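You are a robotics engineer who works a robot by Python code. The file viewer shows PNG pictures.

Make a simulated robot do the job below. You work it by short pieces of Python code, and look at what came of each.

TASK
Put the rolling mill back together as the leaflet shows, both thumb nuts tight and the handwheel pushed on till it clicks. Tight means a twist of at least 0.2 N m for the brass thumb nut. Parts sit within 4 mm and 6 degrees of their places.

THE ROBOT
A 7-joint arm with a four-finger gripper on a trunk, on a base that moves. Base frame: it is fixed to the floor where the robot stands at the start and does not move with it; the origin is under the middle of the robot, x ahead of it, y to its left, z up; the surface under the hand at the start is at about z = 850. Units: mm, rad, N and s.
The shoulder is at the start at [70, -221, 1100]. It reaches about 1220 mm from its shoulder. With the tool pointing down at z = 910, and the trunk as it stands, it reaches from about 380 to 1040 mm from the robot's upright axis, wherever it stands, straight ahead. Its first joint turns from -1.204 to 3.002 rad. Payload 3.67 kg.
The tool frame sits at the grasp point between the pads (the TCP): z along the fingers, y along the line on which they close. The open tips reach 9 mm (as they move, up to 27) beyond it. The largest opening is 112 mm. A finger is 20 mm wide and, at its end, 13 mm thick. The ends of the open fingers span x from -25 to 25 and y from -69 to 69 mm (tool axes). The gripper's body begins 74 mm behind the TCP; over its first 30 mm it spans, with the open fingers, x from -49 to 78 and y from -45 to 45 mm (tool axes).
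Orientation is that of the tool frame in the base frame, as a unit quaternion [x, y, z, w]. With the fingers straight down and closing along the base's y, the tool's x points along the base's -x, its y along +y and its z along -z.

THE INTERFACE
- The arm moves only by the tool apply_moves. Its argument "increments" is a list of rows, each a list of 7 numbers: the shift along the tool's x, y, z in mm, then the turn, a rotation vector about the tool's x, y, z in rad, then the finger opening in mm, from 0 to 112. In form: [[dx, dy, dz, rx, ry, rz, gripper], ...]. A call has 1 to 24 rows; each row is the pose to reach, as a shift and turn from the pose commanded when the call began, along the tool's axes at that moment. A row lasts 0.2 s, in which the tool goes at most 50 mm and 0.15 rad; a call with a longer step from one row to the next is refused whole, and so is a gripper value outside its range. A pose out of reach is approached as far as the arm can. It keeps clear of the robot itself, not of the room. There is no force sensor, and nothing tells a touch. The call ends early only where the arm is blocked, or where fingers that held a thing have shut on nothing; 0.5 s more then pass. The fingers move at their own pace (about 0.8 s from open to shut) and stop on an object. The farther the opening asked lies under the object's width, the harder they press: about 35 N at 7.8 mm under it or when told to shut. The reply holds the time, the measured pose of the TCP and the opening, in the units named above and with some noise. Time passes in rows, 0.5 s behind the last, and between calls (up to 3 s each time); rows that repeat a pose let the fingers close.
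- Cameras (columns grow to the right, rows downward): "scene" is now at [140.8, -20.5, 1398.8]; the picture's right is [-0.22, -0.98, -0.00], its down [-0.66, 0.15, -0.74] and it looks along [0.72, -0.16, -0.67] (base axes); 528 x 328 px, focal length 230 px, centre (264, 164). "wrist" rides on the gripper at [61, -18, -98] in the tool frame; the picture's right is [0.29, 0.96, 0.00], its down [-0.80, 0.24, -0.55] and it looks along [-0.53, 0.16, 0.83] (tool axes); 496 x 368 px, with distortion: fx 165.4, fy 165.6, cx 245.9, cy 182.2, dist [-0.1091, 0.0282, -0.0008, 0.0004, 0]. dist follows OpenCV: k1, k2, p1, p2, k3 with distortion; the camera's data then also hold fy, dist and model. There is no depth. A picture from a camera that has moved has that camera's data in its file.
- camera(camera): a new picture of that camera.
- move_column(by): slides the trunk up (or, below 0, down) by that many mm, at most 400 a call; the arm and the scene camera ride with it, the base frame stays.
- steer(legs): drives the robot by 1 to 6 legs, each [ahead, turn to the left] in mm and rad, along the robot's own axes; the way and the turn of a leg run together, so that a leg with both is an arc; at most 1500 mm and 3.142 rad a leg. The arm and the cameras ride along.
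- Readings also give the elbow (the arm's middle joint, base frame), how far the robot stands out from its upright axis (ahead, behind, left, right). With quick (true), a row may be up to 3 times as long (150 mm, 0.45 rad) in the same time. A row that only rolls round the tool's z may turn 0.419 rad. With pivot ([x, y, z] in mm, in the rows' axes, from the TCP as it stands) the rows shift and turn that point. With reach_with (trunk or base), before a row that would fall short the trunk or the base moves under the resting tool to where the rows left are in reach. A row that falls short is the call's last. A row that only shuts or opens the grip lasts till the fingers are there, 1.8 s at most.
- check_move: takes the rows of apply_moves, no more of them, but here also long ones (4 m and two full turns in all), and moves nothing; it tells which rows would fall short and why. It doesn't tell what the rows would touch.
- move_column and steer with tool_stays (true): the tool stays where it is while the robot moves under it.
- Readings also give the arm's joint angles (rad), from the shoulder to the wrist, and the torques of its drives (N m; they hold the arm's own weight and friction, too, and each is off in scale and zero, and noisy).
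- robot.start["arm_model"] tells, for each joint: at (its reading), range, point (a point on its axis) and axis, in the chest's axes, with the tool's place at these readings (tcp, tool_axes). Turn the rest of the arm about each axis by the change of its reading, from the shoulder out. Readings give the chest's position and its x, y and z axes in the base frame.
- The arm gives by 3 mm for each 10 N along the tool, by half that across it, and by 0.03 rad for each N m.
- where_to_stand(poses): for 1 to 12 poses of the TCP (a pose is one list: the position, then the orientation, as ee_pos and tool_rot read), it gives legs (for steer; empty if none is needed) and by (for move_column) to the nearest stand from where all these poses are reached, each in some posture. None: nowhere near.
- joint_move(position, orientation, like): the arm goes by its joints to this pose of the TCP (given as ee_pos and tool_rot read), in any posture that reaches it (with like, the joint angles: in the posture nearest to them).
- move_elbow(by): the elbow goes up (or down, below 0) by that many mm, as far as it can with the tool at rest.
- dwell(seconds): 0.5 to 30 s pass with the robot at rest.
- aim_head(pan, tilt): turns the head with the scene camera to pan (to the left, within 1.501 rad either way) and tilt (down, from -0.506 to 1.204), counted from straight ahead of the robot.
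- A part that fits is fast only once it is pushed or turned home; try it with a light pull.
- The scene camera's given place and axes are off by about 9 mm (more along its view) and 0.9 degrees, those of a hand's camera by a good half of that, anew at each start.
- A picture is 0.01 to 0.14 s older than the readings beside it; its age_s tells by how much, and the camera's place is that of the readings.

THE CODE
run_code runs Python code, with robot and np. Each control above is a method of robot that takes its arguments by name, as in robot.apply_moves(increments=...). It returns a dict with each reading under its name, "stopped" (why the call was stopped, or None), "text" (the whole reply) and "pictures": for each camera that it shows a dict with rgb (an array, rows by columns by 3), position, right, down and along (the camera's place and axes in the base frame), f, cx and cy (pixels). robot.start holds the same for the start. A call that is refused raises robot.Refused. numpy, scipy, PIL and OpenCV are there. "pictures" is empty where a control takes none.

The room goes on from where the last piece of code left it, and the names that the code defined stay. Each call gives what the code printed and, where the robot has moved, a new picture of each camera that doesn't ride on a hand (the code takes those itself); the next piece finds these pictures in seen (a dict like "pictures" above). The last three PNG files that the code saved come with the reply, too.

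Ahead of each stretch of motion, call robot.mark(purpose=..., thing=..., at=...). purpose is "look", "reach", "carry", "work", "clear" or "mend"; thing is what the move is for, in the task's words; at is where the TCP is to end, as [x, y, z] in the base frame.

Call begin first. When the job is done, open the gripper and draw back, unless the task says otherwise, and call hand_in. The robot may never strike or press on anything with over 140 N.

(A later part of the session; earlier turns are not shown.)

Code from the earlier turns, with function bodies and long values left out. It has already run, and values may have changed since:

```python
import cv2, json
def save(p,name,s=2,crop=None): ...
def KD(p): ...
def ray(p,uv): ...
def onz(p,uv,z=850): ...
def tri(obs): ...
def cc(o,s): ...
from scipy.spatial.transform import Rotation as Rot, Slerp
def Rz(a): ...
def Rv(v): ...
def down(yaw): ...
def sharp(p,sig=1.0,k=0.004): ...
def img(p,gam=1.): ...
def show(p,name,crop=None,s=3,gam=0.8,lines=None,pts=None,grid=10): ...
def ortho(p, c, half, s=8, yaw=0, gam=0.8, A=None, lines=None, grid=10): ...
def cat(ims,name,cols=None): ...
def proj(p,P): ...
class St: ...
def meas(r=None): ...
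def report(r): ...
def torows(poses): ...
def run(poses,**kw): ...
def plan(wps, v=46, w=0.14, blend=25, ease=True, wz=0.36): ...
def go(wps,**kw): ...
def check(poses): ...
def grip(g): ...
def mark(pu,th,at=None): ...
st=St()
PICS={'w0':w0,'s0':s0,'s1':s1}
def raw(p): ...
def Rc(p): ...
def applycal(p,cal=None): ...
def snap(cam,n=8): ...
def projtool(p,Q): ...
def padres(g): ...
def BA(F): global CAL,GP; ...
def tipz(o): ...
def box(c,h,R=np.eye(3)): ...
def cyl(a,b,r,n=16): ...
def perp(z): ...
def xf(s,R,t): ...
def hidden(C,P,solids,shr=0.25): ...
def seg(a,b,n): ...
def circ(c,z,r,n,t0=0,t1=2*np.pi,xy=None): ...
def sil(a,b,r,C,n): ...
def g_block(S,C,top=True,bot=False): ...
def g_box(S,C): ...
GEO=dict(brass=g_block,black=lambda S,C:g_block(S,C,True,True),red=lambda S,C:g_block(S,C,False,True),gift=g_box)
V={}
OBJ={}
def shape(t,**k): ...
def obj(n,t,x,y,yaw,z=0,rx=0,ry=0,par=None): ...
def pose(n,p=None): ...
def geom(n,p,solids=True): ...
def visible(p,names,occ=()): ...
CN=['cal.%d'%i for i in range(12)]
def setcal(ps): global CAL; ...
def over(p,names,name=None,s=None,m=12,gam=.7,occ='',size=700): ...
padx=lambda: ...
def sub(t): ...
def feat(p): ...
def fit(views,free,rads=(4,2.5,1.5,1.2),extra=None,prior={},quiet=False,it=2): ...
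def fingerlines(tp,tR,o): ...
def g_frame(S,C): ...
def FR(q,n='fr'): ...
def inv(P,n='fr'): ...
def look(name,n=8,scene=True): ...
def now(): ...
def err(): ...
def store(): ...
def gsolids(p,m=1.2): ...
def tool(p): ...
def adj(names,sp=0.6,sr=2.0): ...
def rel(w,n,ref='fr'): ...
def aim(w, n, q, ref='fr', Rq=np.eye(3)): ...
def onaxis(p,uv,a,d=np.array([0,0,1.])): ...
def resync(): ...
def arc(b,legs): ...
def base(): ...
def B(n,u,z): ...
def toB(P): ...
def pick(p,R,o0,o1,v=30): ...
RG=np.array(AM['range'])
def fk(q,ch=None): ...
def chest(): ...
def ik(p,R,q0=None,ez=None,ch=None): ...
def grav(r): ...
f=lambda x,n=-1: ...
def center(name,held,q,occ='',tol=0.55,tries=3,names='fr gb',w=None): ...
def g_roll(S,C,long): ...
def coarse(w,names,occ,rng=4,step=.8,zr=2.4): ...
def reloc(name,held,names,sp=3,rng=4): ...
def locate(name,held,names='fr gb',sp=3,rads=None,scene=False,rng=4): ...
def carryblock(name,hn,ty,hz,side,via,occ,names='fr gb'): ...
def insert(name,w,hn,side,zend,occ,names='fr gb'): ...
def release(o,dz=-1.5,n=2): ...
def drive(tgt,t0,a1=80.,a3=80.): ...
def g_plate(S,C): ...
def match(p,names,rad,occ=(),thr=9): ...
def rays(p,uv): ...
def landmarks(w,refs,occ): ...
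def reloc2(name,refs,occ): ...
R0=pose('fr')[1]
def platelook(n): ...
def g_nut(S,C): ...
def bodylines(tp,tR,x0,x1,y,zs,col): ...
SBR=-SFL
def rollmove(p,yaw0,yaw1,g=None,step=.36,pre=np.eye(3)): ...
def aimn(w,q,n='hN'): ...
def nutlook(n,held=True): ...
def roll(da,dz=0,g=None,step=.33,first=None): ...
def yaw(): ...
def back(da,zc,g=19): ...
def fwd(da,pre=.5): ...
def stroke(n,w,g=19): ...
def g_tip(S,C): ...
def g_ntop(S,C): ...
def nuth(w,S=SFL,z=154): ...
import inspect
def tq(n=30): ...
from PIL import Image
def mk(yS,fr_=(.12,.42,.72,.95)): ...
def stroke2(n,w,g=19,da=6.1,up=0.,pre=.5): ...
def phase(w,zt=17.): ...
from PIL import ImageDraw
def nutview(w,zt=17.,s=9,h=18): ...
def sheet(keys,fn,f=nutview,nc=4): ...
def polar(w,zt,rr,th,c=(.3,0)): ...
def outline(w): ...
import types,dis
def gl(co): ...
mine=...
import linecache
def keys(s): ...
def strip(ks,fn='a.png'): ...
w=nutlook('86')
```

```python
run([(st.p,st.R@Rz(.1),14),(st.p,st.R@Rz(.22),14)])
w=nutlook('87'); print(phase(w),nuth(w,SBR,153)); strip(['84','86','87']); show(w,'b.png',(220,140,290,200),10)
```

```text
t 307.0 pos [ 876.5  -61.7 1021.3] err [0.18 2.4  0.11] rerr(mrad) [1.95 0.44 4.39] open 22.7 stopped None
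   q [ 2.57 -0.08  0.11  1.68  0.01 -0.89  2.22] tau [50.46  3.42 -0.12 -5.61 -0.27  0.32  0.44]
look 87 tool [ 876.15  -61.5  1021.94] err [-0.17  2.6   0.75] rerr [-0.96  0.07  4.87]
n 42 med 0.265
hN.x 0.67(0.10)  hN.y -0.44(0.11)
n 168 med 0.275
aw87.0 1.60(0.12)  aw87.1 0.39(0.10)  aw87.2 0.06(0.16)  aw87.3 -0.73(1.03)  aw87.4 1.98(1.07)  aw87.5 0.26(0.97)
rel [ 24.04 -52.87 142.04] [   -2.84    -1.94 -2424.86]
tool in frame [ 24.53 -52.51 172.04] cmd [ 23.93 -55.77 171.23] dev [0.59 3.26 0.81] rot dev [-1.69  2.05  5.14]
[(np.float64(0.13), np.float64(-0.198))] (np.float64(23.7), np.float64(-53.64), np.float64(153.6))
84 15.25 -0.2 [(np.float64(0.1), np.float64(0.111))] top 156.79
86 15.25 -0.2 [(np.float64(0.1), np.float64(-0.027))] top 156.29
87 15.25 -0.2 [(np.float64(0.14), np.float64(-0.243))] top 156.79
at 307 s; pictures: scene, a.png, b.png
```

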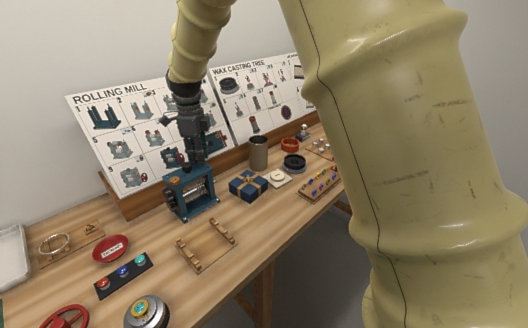

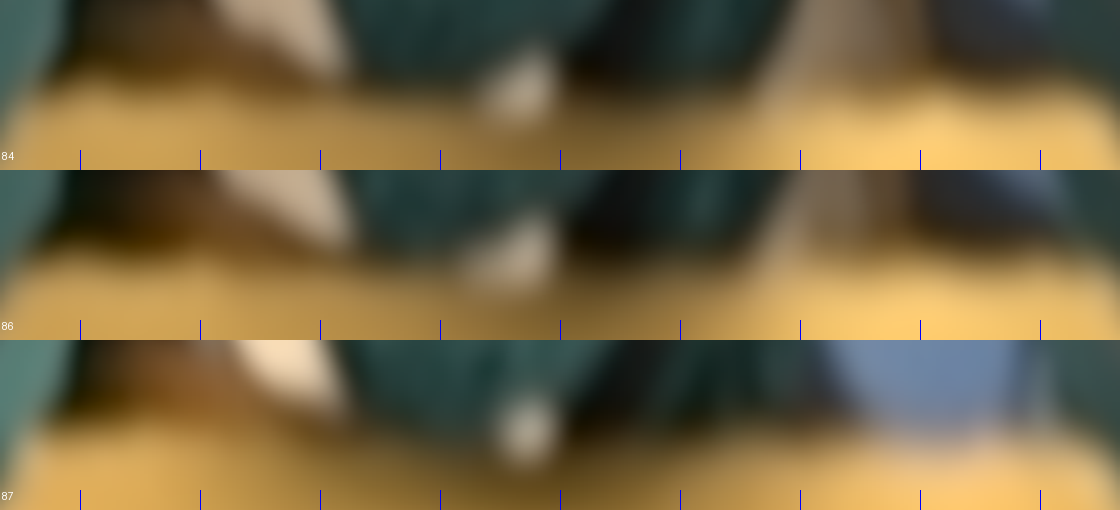

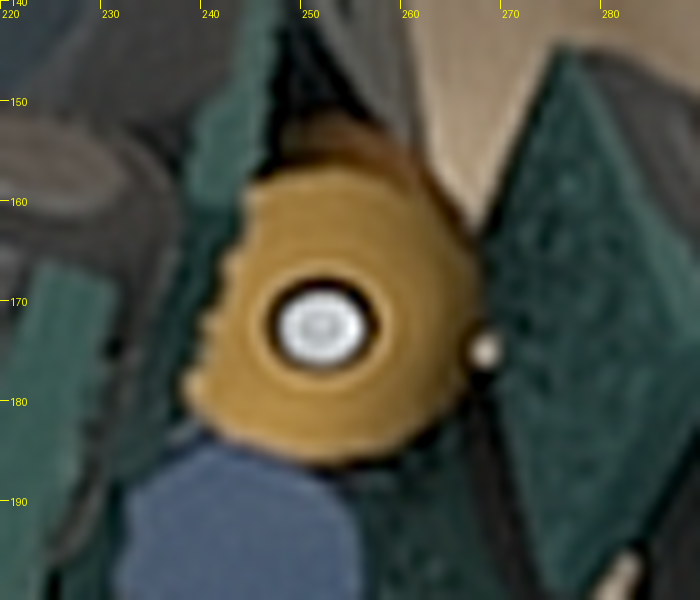

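```python
t0=np.array(st.r['joint torques'])
run([(st.p+[0,0,3.5],st.R,14),(st.p+[0,0,7],st.R,14)])
w=nutlook('88'); print(nuth(w,SBR,153)); strip(['87','88']); show(w,'b.png',(220,140,290,200),10)
def force(t0,r=None):
    r=r or st.r; t,Q,P,A=fk(np.array(r['joint angles'])); J=np.cross(A,t-P)/1000; d=np.array(r['joint torques'])-t0
    W=1/np.array([1.2,1,1,.7,.2,.15,.1]); return np.linalg.lstsq(J*W[:,None],d*W,rcond=None)[0]
print('force by arm',force(t0))
```

```text
t 307.6 pos [ 876.6  -61.8 1021.4] err [ 0.28  2.3  -6.79] rerr(mrad) [ 6.74 -2.58 -1.46] open 22.7 stopped None
   q [ 2.57 -0.08  0.11  1.68  0.02 -0.89  2.22] tau [61.62  4.47 -0.75 -9.4  -0.5   0.1   0.32]
look 88 tool [ 875.26  -62.15 1022.86] err [-1.06  1.95 -5.33] rerr [ 4.9  -0.64  1.11]
n 40 med 0.429
hN.x 0.74(0.11)  hN.y -0.09(0.17)
n 168 med 0.263
aw88.0 2.51(0.12)  aw88.1 0.82(0.09)  aw88.2 -0.67(0.16)  aw88.3 -0.30(1.00)  aw88.4 1.38(1.07)  aw88.5 -0.68(0.98)
rel [ 24.11 -52.89 142.23] [   -0.42     6.02 -2429.56]
tool in frame [ 24.6  -52.72 172.23] cmd [ 23.93 -55.77 178.23] dev [ 0.67  3.05 -6.  ] rot dev [4.6  0.74 0.43]
(np.float64(23.8), np.float64(-53.8), np.float64(153.69))
87 15.25 -0.2 [(np.float64(0.14), np.float64(-0.243))] top 156.79
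88 15.25 -0.2 [(np.float64(0.13), np.float64(-0.227))] top 156.98
force by arm [-1.73 -0.4  13.69]
at 308 s; pictures: scene, a.png, b.png
```

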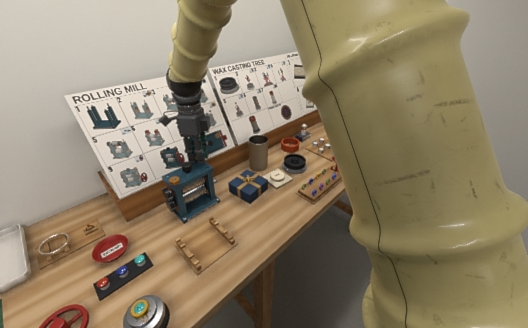

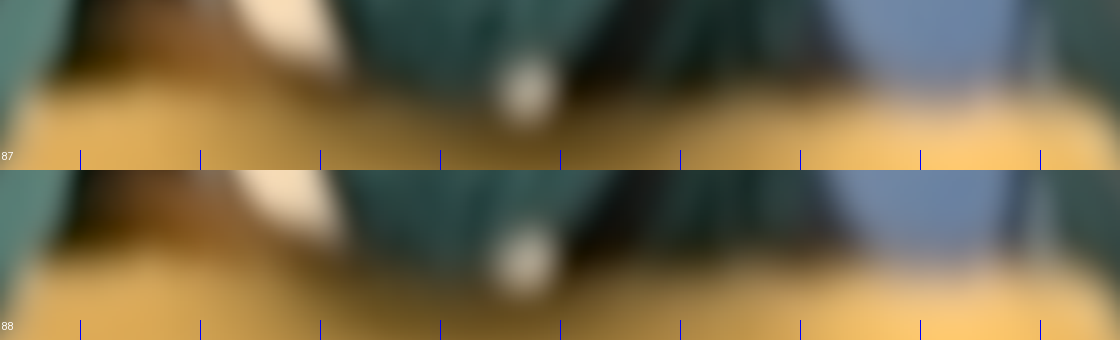

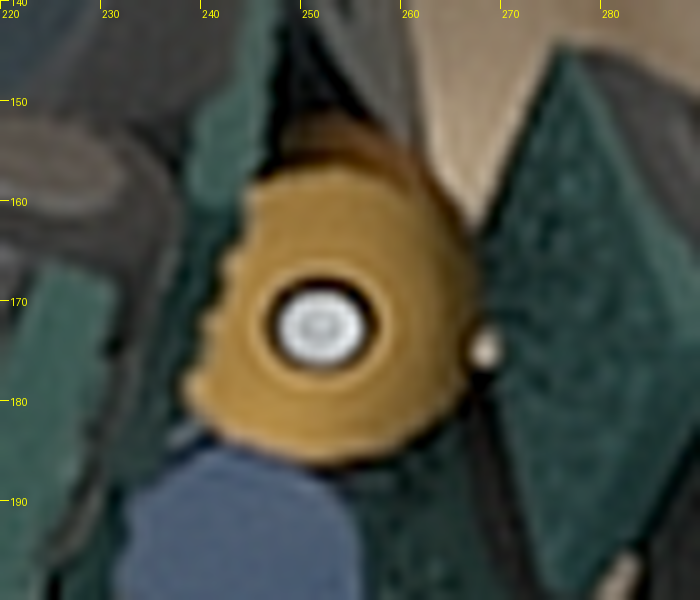

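```python
HW=np.array([840,395,865.])
cand=[]
for k_,p_ in PICS.items():
    try:
        dv=HW-p_['position']
        if dv@np.array(p_['along'])/np.linalg.norm(dv)<.45: continue
        uv=proj(p_,HW[None])[0]; H_,W_=p_['rgb'].shape[:2]
        if 10<uv[0]<W_-10 and 10<uv[1]<(240 if k_[0]=='w' and 60<uv[0]<400 else H_-10): cand.append((np.linalg.norm(dv)/p_['f'],k_,uv))
    except Exception as ex: pass
cand.sort(key=lambda t:t[0]); print([(round(t[0],2),t[1]) for t in cand])
def cropv(p_,X,half,size=320):
    uv=proj(p_,X[None])[0]; h=half*p_['f']/np.linalg.norm(X-p_['position'])*1.3
    f_=np.asarray(p_['f32'],float); f_=f_/(255 if f_.max()>2 else 1)
    im=Image.fromarray((np.clip(f_,0,1)**.75*255).astype('uint8'))
    return im.transform((size,size),Image.EXTENT,(uv[0]-h,uv[1]-h,uv[0]+h,uv[1]+h),Image.BICUBIC)
def sheet2(ims,labels,fn,nc=4):
    W,H=ims[0].size; S=Image.new('RGB',(W*nc,H*((len(ims)+nc-1)//nc)))
    for i,(k,im) in enumerate(zip(labels,ims)): ImageDraw.Draw(im).text((3,3),k,fill=(255,255,0)); S.paste(im,(W*(i%nc),H*(i//nc)))
    S.save(fn)
L_=[t[1] for t in cand[:12]]
sheet2([cropv(PICS[k_],HW,65) for k_ in L_],L_,'a.png')
# leaflet, rectified
TLc,TRc,BLc=FR([235,179,353]),FR([232,-241,353]),FR([81,181,93])
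def rect(p_,u0,u1,v0,v1,s=5):
    eu=(TRc-TLc)/np.linalg.norm(TRc-TLc); ev=(BLc-TLc)/np.linalg.norm(BLc-TLc)
    U,Vv=np.meshgrid(np.arange(u0,u1,1/s),np.arange(v0,v1,1/s)); P=TLc+U[...,None]*eu+Vv[...,None]*ev
    uv=(proj(p_,P.reshape(-1,3))-.5).reshape(*U.shape,2).astype('float32'); f_=np.asarray(p_['f32'],'float32'); f_=f_/(255 if f_.max()>2 else 1)
    return Image.fromarray((np.clip(cv2.remap(f_,uv[...,0],uv[...,1],cv2.INTER_CUBIC),0,1)**.8*255).astype('uint8'))
sheet2([rect(PICS[k_],0,420,205,305,3.3) for k_ in ('w77','w78','w82')],['77','78','82'],'b.png',1)
```

```text
[(np.float64(1.49), 'w74'), (np.float64(2.55), 'w71'), (np.float64(2.55), 'w72'), (np.float64(2.56), 'w70'), (np.float64(2.56), 'w69'), (np.float64(2.56), 'w68'), (np.float64(2.59), 'w73'), (np.float64(2.61), 'w42'), (np.float64(2.63), 'w66'), (np.float64(2.64), 'w32'), (np.float64(2.67), 'w43'), (np.float64(2.68), 'w12'), (np.float64(2.69), 'w31'), (np.float64(2.7), 'w18'), (np.float64(2.71), 'w65'), (np.float64(2.71), 'w64'), (np.float64(2.72), 'w24'), (np.float64(2.72), 'w63'), (np.float64(2.74), 'w45'), (np.float64(2.75), 'w62'), (np.float64(2.78), 'w19'), (np.float64(2.81), 'w61'), (np.float64(2.91), 's54'), (np.float64(2.92), 's52'), (np.float64(2.92), 's53'), (np.float64(3.0), 'w56'), (np.float64(3.0), 'w31g'), (np.float64(3.01), 'w55'), (np.float64(3.01), 's18'), (np.float64(3.05), 's12'), (np.float64(3.05), 's16'), (np.float64(3.05), 's15'), (np.float64(3.05), 's14'), (np.float64(3.05), 's13'), (np.float64(3.08), 'w30'), (np.float64(3.1), 's45'), (np.float64(3.11), 's27'), (np.float64(3.11), 's29'), (np.float64(3.11), 's40'), (np.float64(3.11), 's24'), (np.float64(3.11), 's33'), (np.float64(3.24), 'w78'), (np.float64(3.35), 'w77'), (np.float64(3.35), 'w76'), (np.float64(3.44), 'w48'), (np.float64(3.54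), 'w2'), (np.float64(4.1), 'w0'), (np.float64(4.14), 's8'), (np.float64(4.14), 's11'), (np.float64(4.14), 's7'), (np.float64(4.14), 's2'), (np.float64(4.14), 's5'), (np.float64(4.14), 's3'), (np.float64(4.14), 's4'), (np.float64(4.14), 's1'), (np.float64(4.22), 's0')]
at 308 s; pictures: a.png, b.png
```

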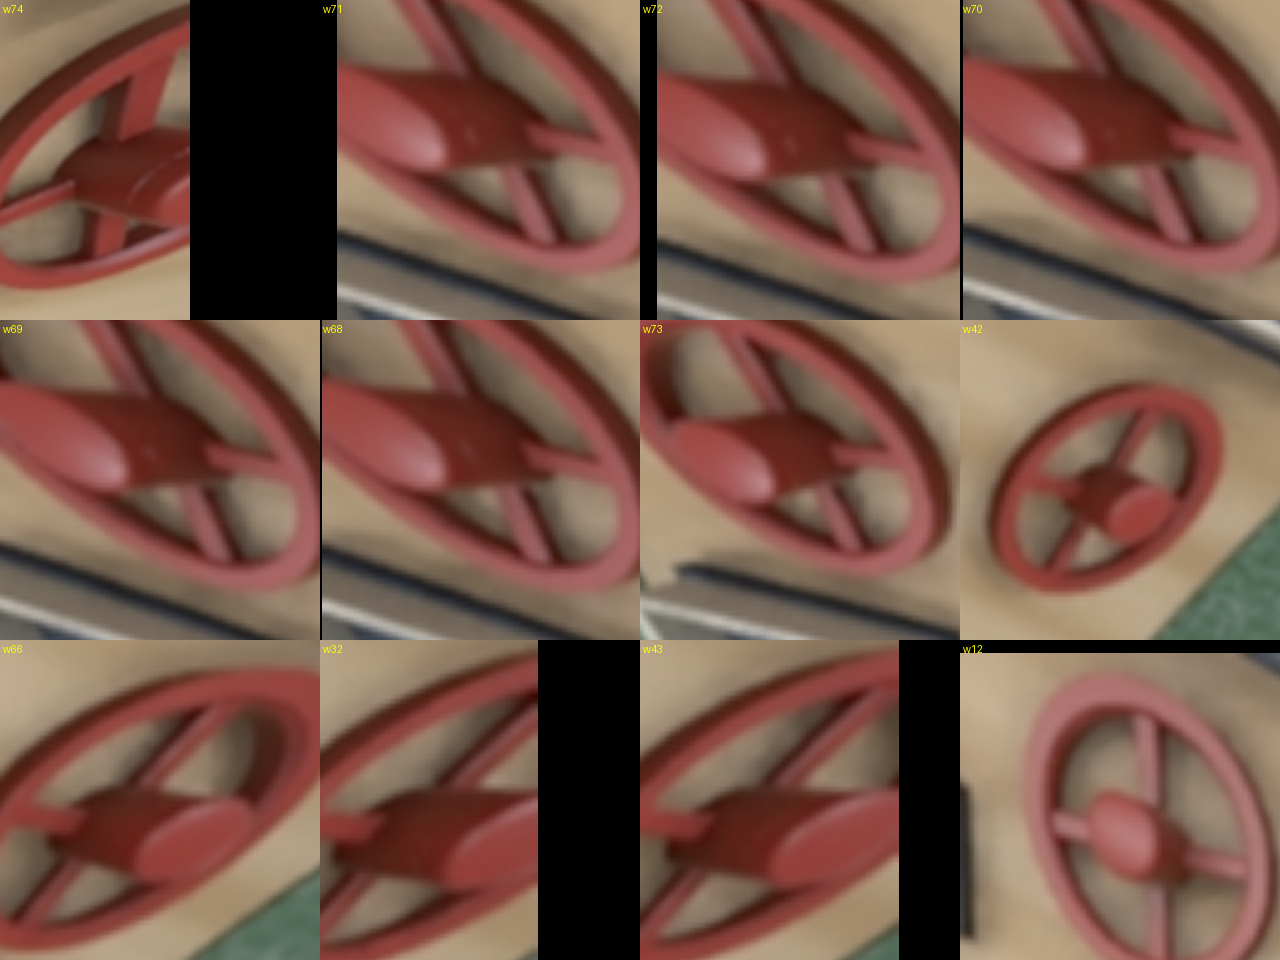

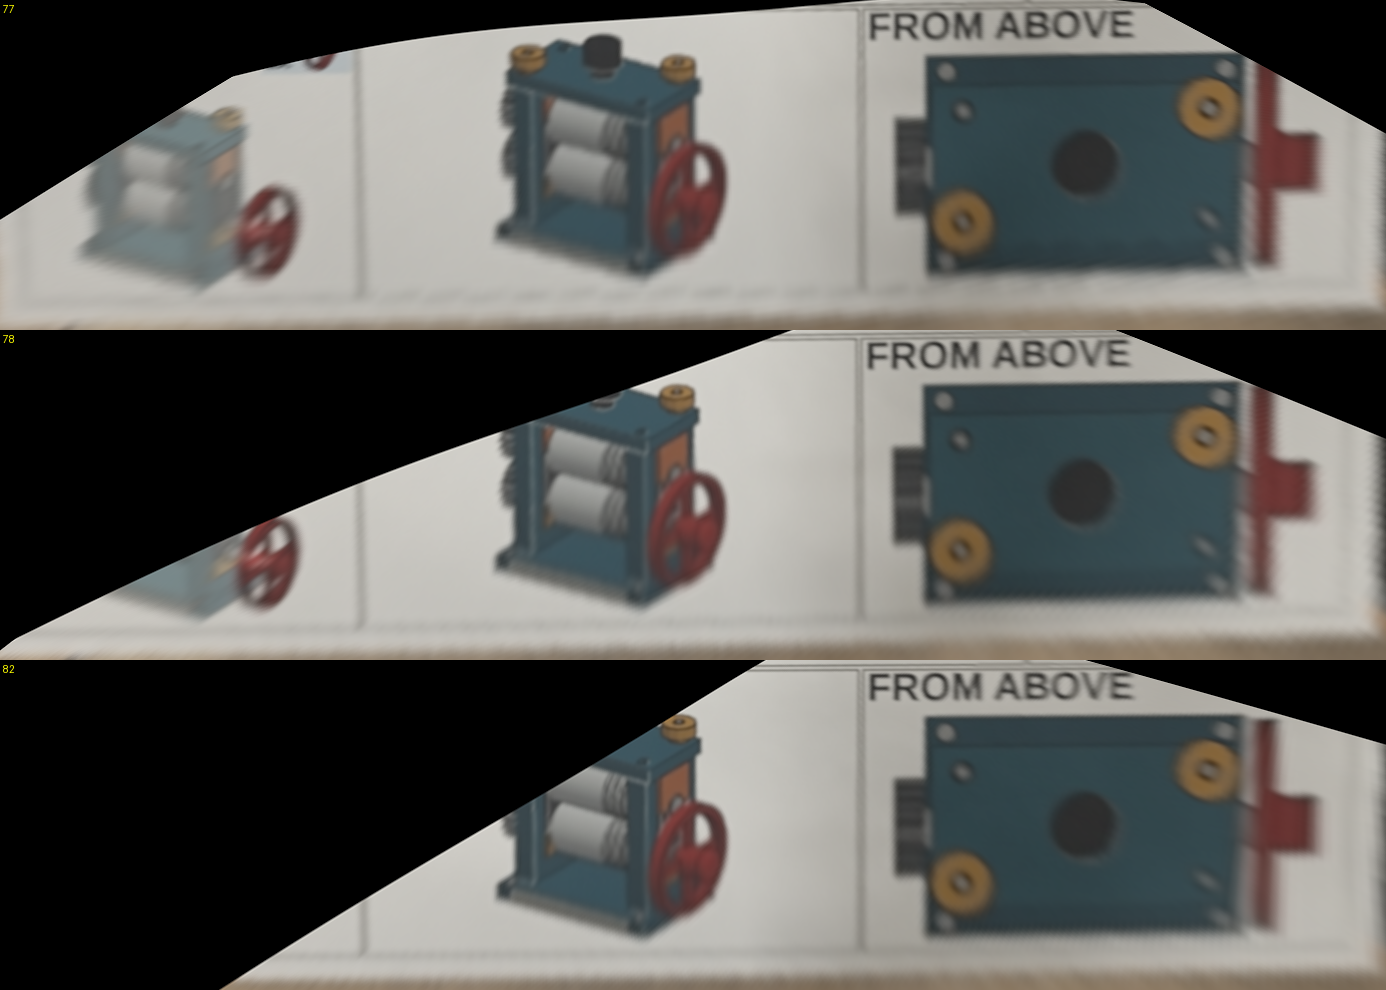

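```python
print(list(GEO)); 
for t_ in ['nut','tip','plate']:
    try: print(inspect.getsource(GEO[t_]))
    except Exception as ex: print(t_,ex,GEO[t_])
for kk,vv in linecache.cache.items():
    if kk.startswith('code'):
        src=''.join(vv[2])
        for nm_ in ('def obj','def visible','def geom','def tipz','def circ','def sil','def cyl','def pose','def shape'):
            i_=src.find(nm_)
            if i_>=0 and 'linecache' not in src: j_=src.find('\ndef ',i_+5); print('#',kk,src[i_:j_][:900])
print([tipz(o) for o in (10,24,38,50,60)])
sheet2([rect(PICS[k_],185,230,240,290,10) for k_ in ('w77','w78','w82','w85')]+[rect(PICS[k_],55,100,250,300,10) for k_ in ('w76','w77','w72','w62')],list('abcdefgh'),'b.png',4)
```

```text
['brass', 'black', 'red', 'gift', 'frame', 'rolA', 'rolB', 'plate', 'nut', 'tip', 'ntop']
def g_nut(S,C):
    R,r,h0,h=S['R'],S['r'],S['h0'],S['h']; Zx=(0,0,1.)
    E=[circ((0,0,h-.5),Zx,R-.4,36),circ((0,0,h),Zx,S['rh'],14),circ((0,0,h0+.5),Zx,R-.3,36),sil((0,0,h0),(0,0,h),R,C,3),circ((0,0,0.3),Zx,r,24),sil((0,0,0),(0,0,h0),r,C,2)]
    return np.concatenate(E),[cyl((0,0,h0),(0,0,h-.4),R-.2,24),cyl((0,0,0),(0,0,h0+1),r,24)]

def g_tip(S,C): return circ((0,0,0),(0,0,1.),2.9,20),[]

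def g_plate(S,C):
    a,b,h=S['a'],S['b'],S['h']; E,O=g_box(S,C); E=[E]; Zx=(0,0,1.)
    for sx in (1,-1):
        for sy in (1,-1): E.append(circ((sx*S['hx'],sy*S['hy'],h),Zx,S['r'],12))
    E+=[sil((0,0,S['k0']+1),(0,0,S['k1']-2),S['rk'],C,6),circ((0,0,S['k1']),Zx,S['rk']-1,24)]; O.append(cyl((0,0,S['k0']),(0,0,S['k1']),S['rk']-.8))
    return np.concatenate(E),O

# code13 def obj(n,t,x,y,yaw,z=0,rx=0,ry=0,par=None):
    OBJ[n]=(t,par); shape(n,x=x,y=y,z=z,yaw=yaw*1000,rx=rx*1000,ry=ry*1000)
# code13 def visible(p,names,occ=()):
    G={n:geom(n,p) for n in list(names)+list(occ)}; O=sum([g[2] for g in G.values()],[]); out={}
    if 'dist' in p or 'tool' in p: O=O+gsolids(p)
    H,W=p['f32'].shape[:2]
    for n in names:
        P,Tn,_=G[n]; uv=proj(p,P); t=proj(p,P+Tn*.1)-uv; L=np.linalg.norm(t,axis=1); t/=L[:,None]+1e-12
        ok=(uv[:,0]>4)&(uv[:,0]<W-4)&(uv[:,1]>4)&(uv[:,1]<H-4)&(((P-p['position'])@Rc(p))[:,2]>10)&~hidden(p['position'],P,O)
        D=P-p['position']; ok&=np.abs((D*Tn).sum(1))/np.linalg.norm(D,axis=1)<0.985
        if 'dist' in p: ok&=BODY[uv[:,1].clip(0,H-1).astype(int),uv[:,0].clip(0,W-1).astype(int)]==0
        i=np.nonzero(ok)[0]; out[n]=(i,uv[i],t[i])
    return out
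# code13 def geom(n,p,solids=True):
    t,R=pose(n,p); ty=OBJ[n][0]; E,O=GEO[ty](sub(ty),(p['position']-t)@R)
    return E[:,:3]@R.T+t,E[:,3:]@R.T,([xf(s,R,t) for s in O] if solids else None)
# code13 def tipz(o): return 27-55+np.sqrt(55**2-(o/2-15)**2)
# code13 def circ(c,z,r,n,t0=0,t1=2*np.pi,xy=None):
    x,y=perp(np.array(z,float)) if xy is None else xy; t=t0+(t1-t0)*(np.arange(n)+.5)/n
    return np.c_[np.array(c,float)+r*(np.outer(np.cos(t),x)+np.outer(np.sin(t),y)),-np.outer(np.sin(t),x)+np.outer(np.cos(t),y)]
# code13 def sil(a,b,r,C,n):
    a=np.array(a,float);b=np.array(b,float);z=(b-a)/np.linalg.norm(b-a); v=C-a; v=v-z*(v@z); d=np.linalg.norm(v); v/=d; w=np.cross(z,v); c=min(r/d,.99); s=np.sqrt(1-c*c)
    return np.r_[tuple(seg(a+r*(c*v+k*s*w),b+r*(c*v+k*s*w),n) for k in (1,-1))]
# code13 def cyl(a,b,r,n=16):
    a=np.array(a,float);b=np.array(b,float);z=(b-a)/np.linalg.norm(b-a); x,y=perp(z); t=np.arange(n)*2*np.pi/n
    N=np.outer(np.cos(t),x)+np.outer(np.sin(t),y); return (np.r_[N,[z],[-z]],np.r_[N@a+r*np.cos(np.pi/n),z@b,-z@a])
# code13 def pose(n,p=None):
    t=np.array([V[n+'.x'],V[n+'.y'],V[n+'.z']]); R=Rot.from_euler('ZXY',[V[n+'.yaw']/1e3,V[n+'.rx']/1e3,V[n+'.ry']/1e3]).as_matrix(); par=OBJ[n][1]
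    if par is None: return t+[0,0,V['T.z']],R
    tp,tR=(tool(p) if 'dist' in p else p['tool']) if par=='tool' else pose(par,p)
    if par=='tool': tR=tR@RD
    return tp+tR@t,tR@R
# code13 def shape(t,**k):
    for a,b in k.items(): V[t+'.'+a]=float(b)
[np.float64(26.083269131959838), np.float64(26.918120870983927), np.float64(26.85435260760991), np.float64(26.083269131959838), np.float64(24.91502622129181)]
at 308 s; pictures: b.png
```

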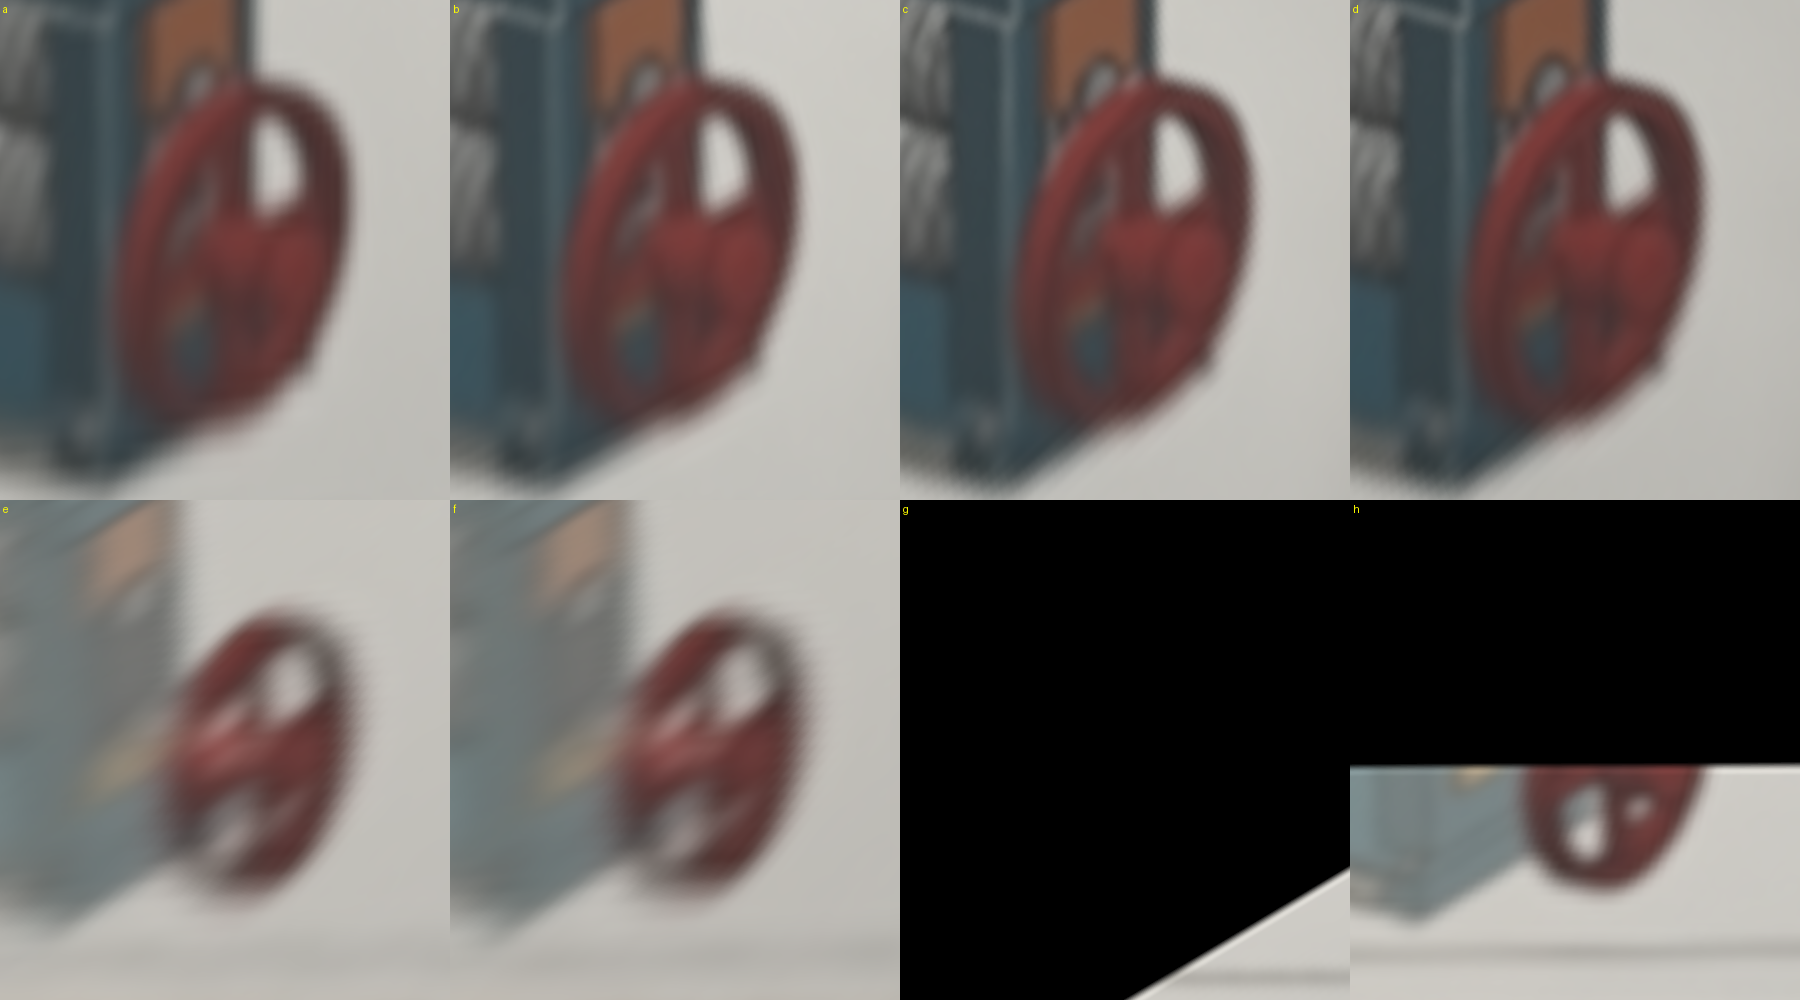

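```python
def g_wheel(S,C):
    R,ri,h,r,H,s,hs=S['R'],S['ri'],S['h'],S['r'],S['H'],S['s'],S['hs']; Zx=(0,0,1.)
    E=[circ((0,0,h),Zx,R,60),circ((0,0,0.2),Zx,R,60),circ((0,0,h),Zx,ri,48),circ((0,0,H),Zx,r,24),sil((0,0,h),(0,0,H),r,C,6),sil((0,0,0),(0,0,h),R,C,2)]
    O=[cyl((0,0,0),(0,0,H-.2),r-.2,20)]
    for k in range(4):
        Q=Rz(k*np.pi/2)
        for e in (1,-1): E.append(seg(Q@[r+2,e*s,hs],Q@[ri-2,e*s,hs],5))
        O.append(box(Q@[(r+ri)/2,0,h/2],np.array([(ri-r)/2+1,s-.2,hs-h/2-.2]),Q))
    for k in range(24):
        Q=Rz(k*np.pi/12); O.append(box(Q@[(R+ri)/2-.15,0,h/2],np.array([(R-ri)/2-.5,R*.131,h/2-.2]),Q))
    return np.concatenate(E),O
GEO['wheel']=g_wheel; shape('wheel',R=45.7,ri=37,h=10,r=12.3,H=27.6,s=3,hs=8.5)
print(onz(w42,proj(w42,HW[None])[0],860))
ims=[]
for k_ in ['w12','w42','w74','s52']:
    im=ortho(PICS[k_],np.array([840,395,860.]),70,s=4); ims.append(im if hasattr(im,'save') else Image.fromarray(im))
sheet2(ims,['w12','w42','w74','s52'],'a.png',2)
```

```text
[841.52 399.92 860.  ]
at 308 s; pictures: a.png
```

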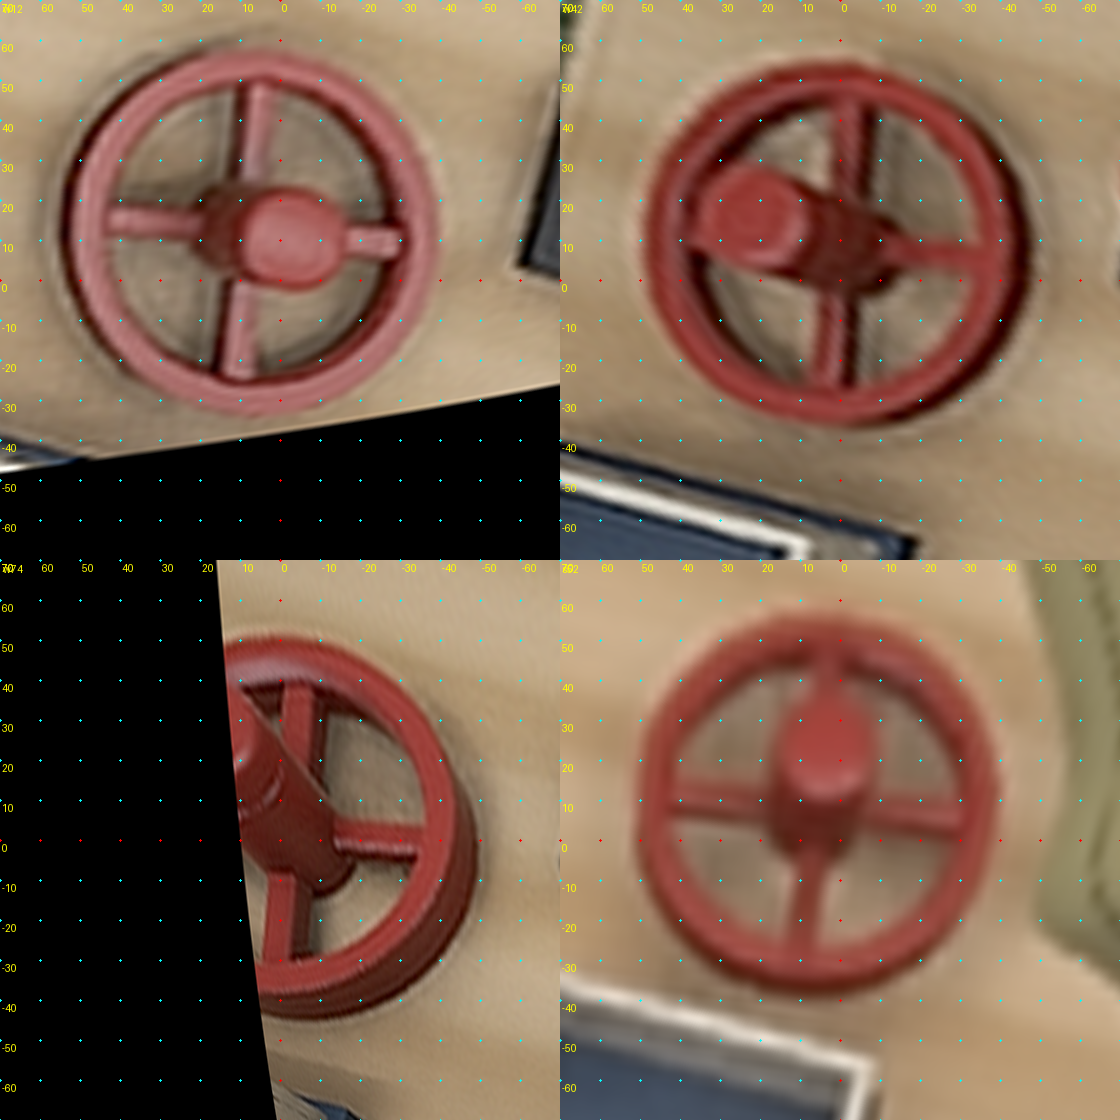

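```python
ini={'w12':(852,402),'w42':(849,398),'w74':(847,396.5),'s52':(850,401)}
for k_,xy in ini.items(): obj('W'+k_,'wheel',*xy,-.08)
views=[(PICS[k_],'W'+k_) for k_ in ini]
fit(views,' '.join('W'+k_ for k_ in ini),rads=(2,1.5))
fit(views,' '.join('W'+k_ for k_ in ini)+' wheel',rads=(2,1.5,1.2))
ims=[]
for k_ in ini:
    over(PICS[k_],'W'+k_,'t.png',size=520); ims.append(Image.open('t.png').convert('RGB').resize((520,520)))
sheet2(ims,list(ini),'a.png',2)
print({k:round(v,2) for k,v in V.items() if k.split('.')[0] in('rolA','LA','gb','gift','frame')})
```

```text
n 738 med 0.238
Ww12.x 851.73(0.09)  Ww12.y 400.91(0.10)  Ww12.yaw -75.22(6.54)  Ww42.x 849.33(0.11)  Ww42.y 398.02(0.12)  Ww42.yaw -82.34(9.57)  Ww74.x 847.09(0.10)  Ww74.y 397.27(0.08)  Ww74.yaw -148.30(6.47)  Ws52.x 851.06(0.31)  Ws52.y 400.58(0.29)  Ws52.yaw -82.60(23.72)
n 746 med 0.206
Ww12.x 851.56(0.09)  Ww12.y 400.49(0.13)  Ww12.yaw -76.60(6.59)  Ww42.x 849.65(0.12)  Ww42.y 399.38(0.18)  Ww42.yaw -79.96(7.98)  Ww74.x 847.44(0.15)  Ww74.y 397.62(0.15)  Ww74.yaw -111.57(7.39)  Ws52.x 851.75(0.33)  Ws52.y 400.43(0.30)  Ws52.yaw -89.75(23.11)  wheel.R 45.61(0.08)  wheel.ri 38.27(0.10)  wheel.h 9.17(0.15)  wheel.r 12.45(0.09)  wheel.H 27.03(0.24)  wheel.s 3.66(0.10)  wheel.hs 6.32(0.21)
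{'gift.a': np.float64(49.71), 'gift.b': np.float64(49.73), 'gift.h': np.float64(41.78), 'gb.x': np.float64(754.97), 'gb.y': np.float64(-155.13), 'gb.z': 0.0, 'gb.yaw': np.float64(-133.71), 'gb.rx': 0.0, 'gb.ry': 0.0, 'frame.bx': np.float64(47.91), 'frame.by': np.float64(68.44), 'frame.bh': np.float64(10.11), 'frame.px': np.float64(23.93), 'frame.py': np.float64(52.75), 'frame.hx': np.float64(8.55), 'frame.hy': np.float64(8.79), 'frame.H': np.float64(126.7), 'frame.hs': np.float64(31.69), 'frame.c': np.float64(1.05), 'frame.tx': np.float64(8.74), 'frame.ty': np.float64(8.71), 'frame.sx': 24.0, 'frame.rs': 3.7, 'frame.Hs': 154.0, 'frame.Hp': 137.0, 'LA.x': np.float64(1.03), 'LA.y': np.float64(-0.13), 'LA.z': np.float64(52.0), 'LA.yaw': 0.0, 'LA.rx': np.float64(12.91), 'LA.ry': 0.0}
at 308 s; pictures: t.png, a.png
```

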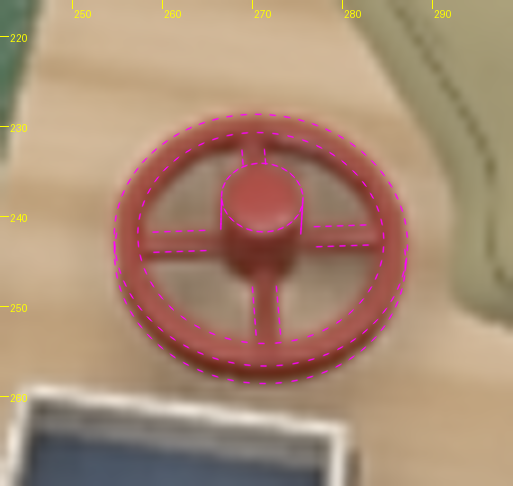

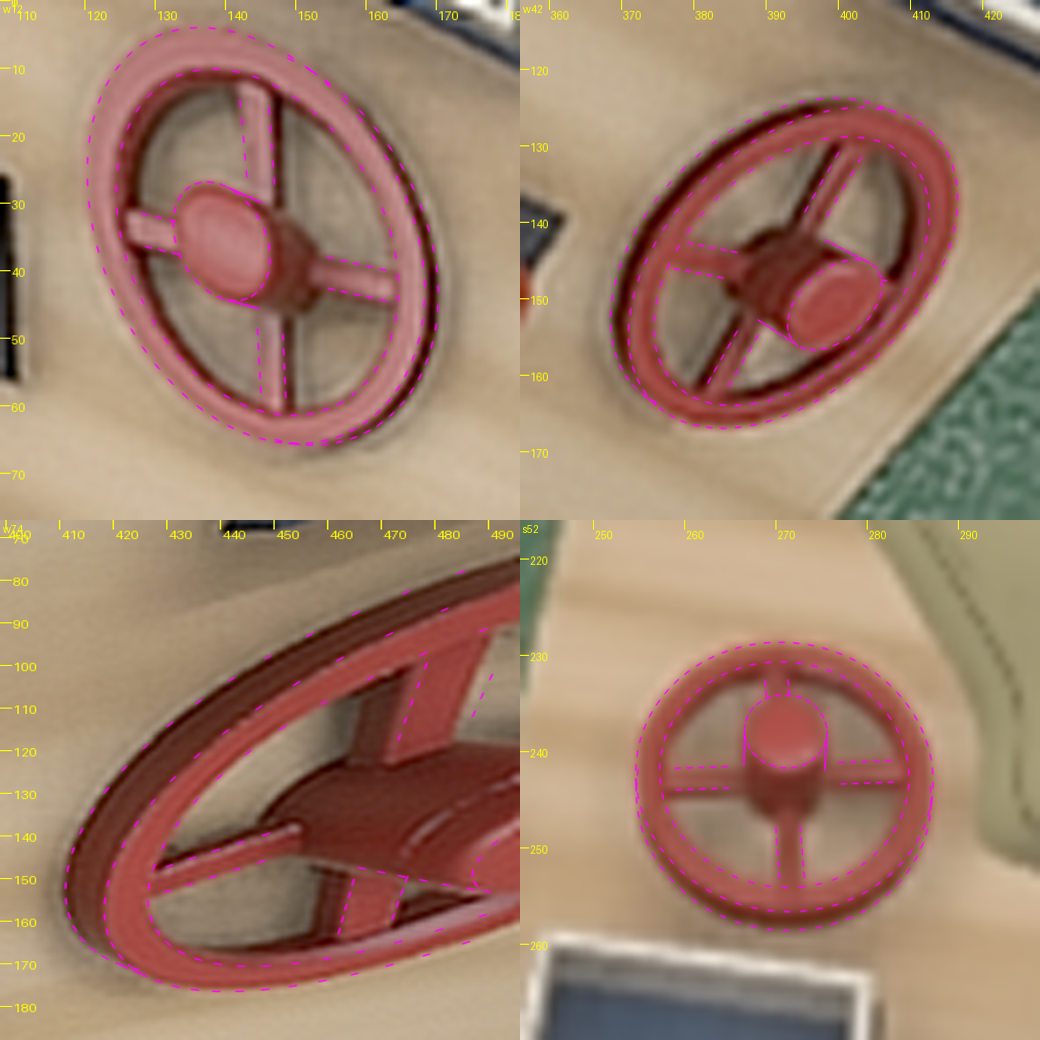

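```python
shape('wheel',h=9.5,H=27.3,s=3.2,hs=7.8)
obj('WH','wheel',849,398.3,-.08)
tt=np.radians(46)
def Rpick(a,t=None):
    t=tt if t is None else t
    d=np.array([np.cos(a),np.sin(a),0]); z=np.sin(t)*d+[0,0,-np.cos(t)]; x=-np.cos(t)*d+[0,0,-np.sin(t)]; return np.c_[x,np.cross(z,x),z]
def Rplace(t=None):
    t=tt if t is None else t
    z=np.array([0,np.cos(t),-np.sin(t)]); x=np.array([0,np.sin(t),np.cos(t)]); return R0@np.c_[x,np.cross(z,x),z]
CORN=np.array([24.5,0,27.])
print(RG.T)
Wc=np.array([849,398.3,850.])
for a_ in (-.08,-.08-np.pi/2):
    R_=Rpick(a_); p_=Wc+[0,0,10.5]-R_@CORN; print(a_,p_,ik(p_,R_,q0=[2.6,0,.15,1.9,0,-.5,.5]))
    print('  wrist',fk(ik(p_,R_,q0=[2.6,0,.15,1.9,0,-.5,.5])[0])[2][5])
    check([(st.p+[0,0,50],st.R,40),(p_+[0,0,150],R_,40),(p_,R_,40)])
Rq_=Rplace(); pq_=FR([.5,-72.2-10.5,52.5])-Rq_@CORN; print(pq_,inv(pq_))
for b_ in [(313,479,-.604),(*FR([-690,100,0])[:2],-.5),(*FR([-690,-50,0])[:2],-.4),(*FR([-690,-200,0])[:2],-.4)]:
    ch=(np.array([b_[0],b_[1],1100.]),Rz(b_[2])); q_,e_,el_=ik(pq_,Rq_,q0=[2.5,.2,.3,1.9,-.5,-.9,1.5],ch=ch); P_=fk(q_,ch)[2]
    print(np.round(b_,2),q_,e_,'elbow',((el_-ch[0])@ch[1]).round(),'wrist',((P_[5]-ch[0])@ch[1]).round(),inv(P_[5]).round())
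show(s52,'a.png',(150,150,380,328),4); show(w76,'b.png',(20,130,160,250),7)
```

```text
[[-1.15 -0.4  -2.57  0.03 -2.86 -2.01 -3.  ]
 [ 2.97  2.57  2.57  2.51  2.86  2.01  3.  ]]
-0.08 [846.6  398.49 896.88] (array([ 2.67, -0.4 ,  0.87,  2.31,  0.64,  0.66, -0.34]), np.float64(0.0), array([ 567.25,  309.8 , 1505.5 ]))
  wrist [ 687.78  411.35 1050.71]
3 rows: every row is in reach
-1.6507963267948966 [849.19 400.7  896.88] (array([ 2.19, -0.4 ,  1.1 ,  1.77, -1.21, -1.62,  2.92]), np.float64(0.0), array([ 696.92,  225.38, 1355.52]))
  wrist [ 861.95  559.43 1050.83]
3 rows: every row is in reach
[ 837.06 -119.01  904.87] [   0.5  -119.08   54.9 ]
[313.  479.   -0.6] [ 2.15  0.63  0.54  1.56 -0.1  -1.06  1.25] 0.0 elbow [ 447. -514.  210.] wrist [ 822. -340.  -36.] [   0. -273.  214.]
[228.54 274.05  -0.5 ] [ 2.17  0.55  0.63  1.77 -0.08 -0.75  1.45] 0.0 elbow [ 463. -473.  232.] wrist [ 758. -203.  -36.] [   0. -273.  214.]
[189.07 129.34  -0.4 ] [ 2.17  0.48  0.68  1.87 -0.07 -0.54  1.6 ] 0.0 elbow [ 476. -441.  243.] wrist [ 714. -129.  -36.] [   0. -273.  214.]
[149.6  -15.37  -0.4 ] [ 2.12  0.26  0.8   1.83 -0.05 -0.41  1.74] 0.0 elbow [ 517. -329.  245.] wrist [694.  20. -36.] [   0. -273.  214.]
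at 308 s; pictures: scene, a.png, b.png
```

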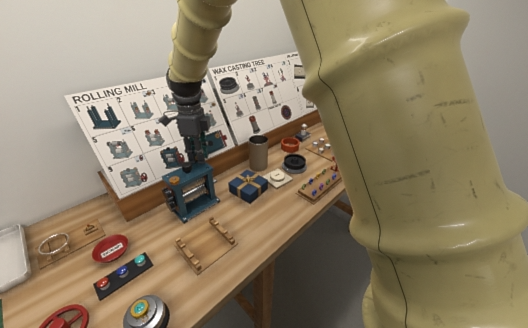

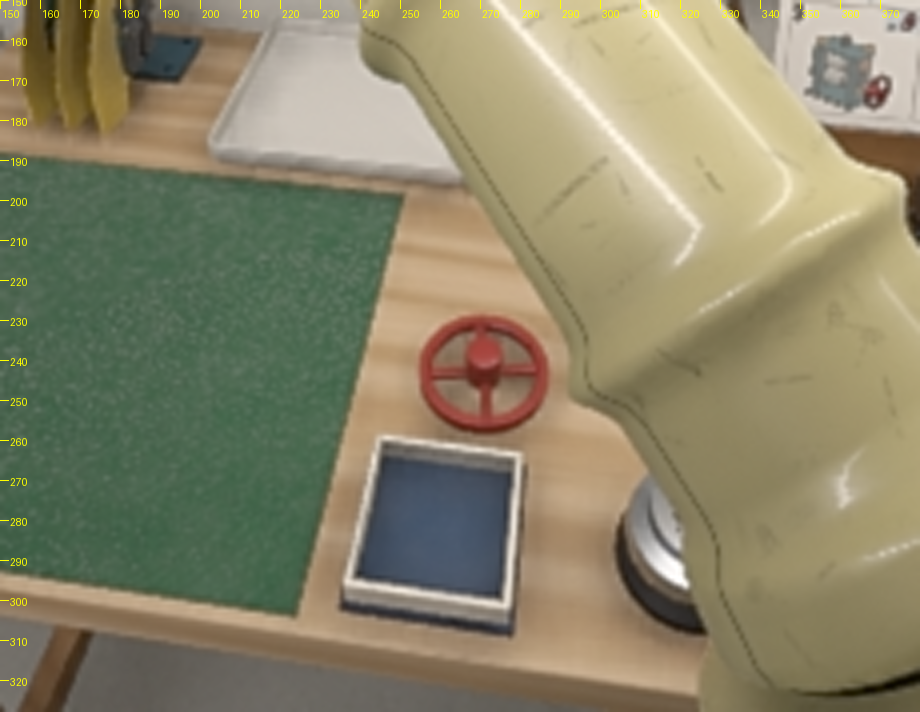

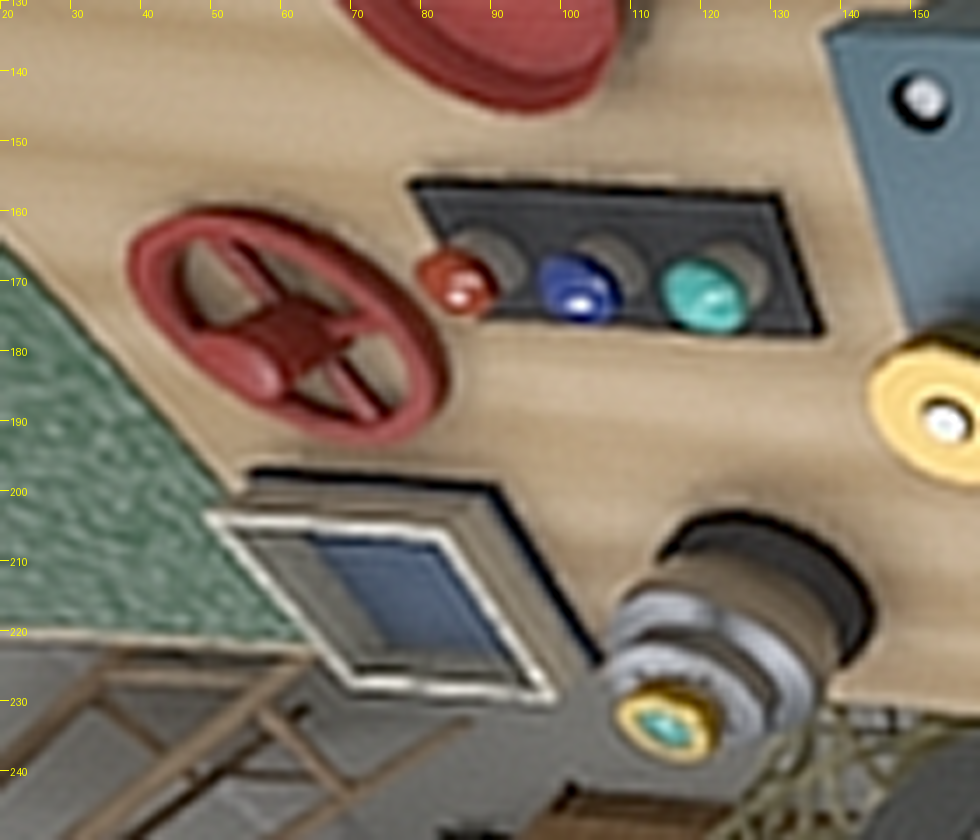

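```python
Rk=Rpick(-.08); pk=Wc+[0,0,10.5]-Rk@CORN
yy=Rot.from_matrix(st.R@down(0).T).as_rotvec()[2]; print(yy)
from scipy.spatial.transform import Slerp
sl=Slerp([0,1],Rot.from_matrix([st.R,Rk])); Rs=lambda u:sl(u).as_matrix()
p0_=st.p.copy()
def path_w():
    return plan([(FR([15,-35,212]),Rs(.16),36),(FR([-35,110,222]),Rs(.45),44),(pk+[-5,-70,115],Rs(.84),50),(pk+[-4,0,60],Rs(.97),50),(pk+[0,0,28],Rk,50)])
pl=path_w(); print(len(pl)); check(pl[:24]); print(np.array([inv(p[0]) for p in pl]).round().T)
q_=np.array(st.r['joint angles'])
for p_,R_,_ in pl: q_,e_,el_=ik(p_,R_,q0=q_); print(q_,e_,el_.round())
```

```text
-2.6962801494296764
22
22 rows: every row is in reach
[[  23.   21.   18.   15.    8.   -1.   -9.  -18.  -27.  -36.  -46.  -56.  -66.  -76.  -86.  -96. -106. -115. -122. -128. -127. -126.]
 [ -55.  -49.  -43.  -34.  -15.   10.   36.   61.   86.  112.  138.  164.  191.  217.  244.  270.  296.  323.  349.  373.  382.  383.]
 [ 180.  188.  199.  209.  213.  215.  217.  219.  220.  220.  214.  206.  198.  190.  183.  175.  167.  154.  133.  110.   82.   75.]]
[ 2.58 -0.08  0.11  1.68  0.   -0.89  2.21] 0.0 [ 521.  121. 1521.]
[ 2.61 -0.09  0.13  1.7  -0.04 -0.87  2.15] 0.0 [ 514.  130. 1528.]
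[ 2.64 -0.1   0.15  1.73 -0.09 -0.84  2.08] 0.0 [ 505.  142. 1537.]
[ 2.67 -0.1   0.17  1.76 -0.14 -0.8   2.02] 0.0 [ 495.  153. 1546.]
[ 2.71 -0.12  0.2   1.81 -0.19 -0.74  1.97] 0.0 [ 486.  171. 1554.]
[ 2.75 -0.14  0.24  1.86 -0.23 -0.68  1.92] 0.0 [ 478.  192. 1562.]
[ 2.79 -0.16  0.28  1.91 -0.27 -0.63  1.88] 0.0 [ 469.  214. 1569.]
[ 2.83 -0.18  0.32  1.96 -0.32 -0.57  1.84] 0.0 [ 460.  235. 1574.]
[ 2.87 -0.21  0.36  2.01 -0.36 -0.51  1.81] 0.0 [ 451.  256. 1579.]
[ 2.9  -0.23  0.4   2.05 -0.41 -0.45  1.77] 0.0 [ 443.  278. 1582.]
[ 2.94 -0.26  0.44  2.1  -0.45 -0.38  1.74] 0.0 [ 438.  303. 1582.]
[ 2.97 -0.29  0.48  2.14 -0.54 -0.31  1.77] 0.0 [ 434.  324. 1581.]
[ 2.97 -0.27  0.55  2.18 -0.85 -0.28  1.98] 0.0 [ 430.  319. 1583.]
[ 2.97 -0.27  0.62  2.21 -1.15 -0.27  2.19] 0.0 [ 428.  319. 1584.]
[ 2.97 -0.27  0.67  2.24 -1.43 -0.27  2.39] 0.0 [ 429.  322. 1583.]
[ 2.96 -0.27  0.73  2.27 -1.68 -0.3   2.55] 0.0 [ 432.  322. 1582.]
[ 2.92 -0.25  0.79  2.29 -1.86 -0.37  2.62] 0.0 [ 440.  307. 1581.]
[ 2.88 -0.25  0.85  2.3  -2.01 -0.44  2.65] 0.0 [ 457.  296. 1575.]
[ 2.82 -0.27  0.89  2.31 -2.15 -0.51  2.67] 0.0 [ 483.  290. 1562.]
[ 2.76 -0.3   0.92  2.31 -2.27 -0.58  2.68] 0.0 [ 511.  290. 1547.]
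[ 2.69 -0.32  0.91  2.31 -2.39 -0.64  2.68] 0.0 [ 542.  283. 1527.]
[ 2.67 -0.33  0.9   2.31 -2.41 -0.65  2.68] 0.0 [ 550.  281. 1521.]
at 308 s; pictures: scene
```

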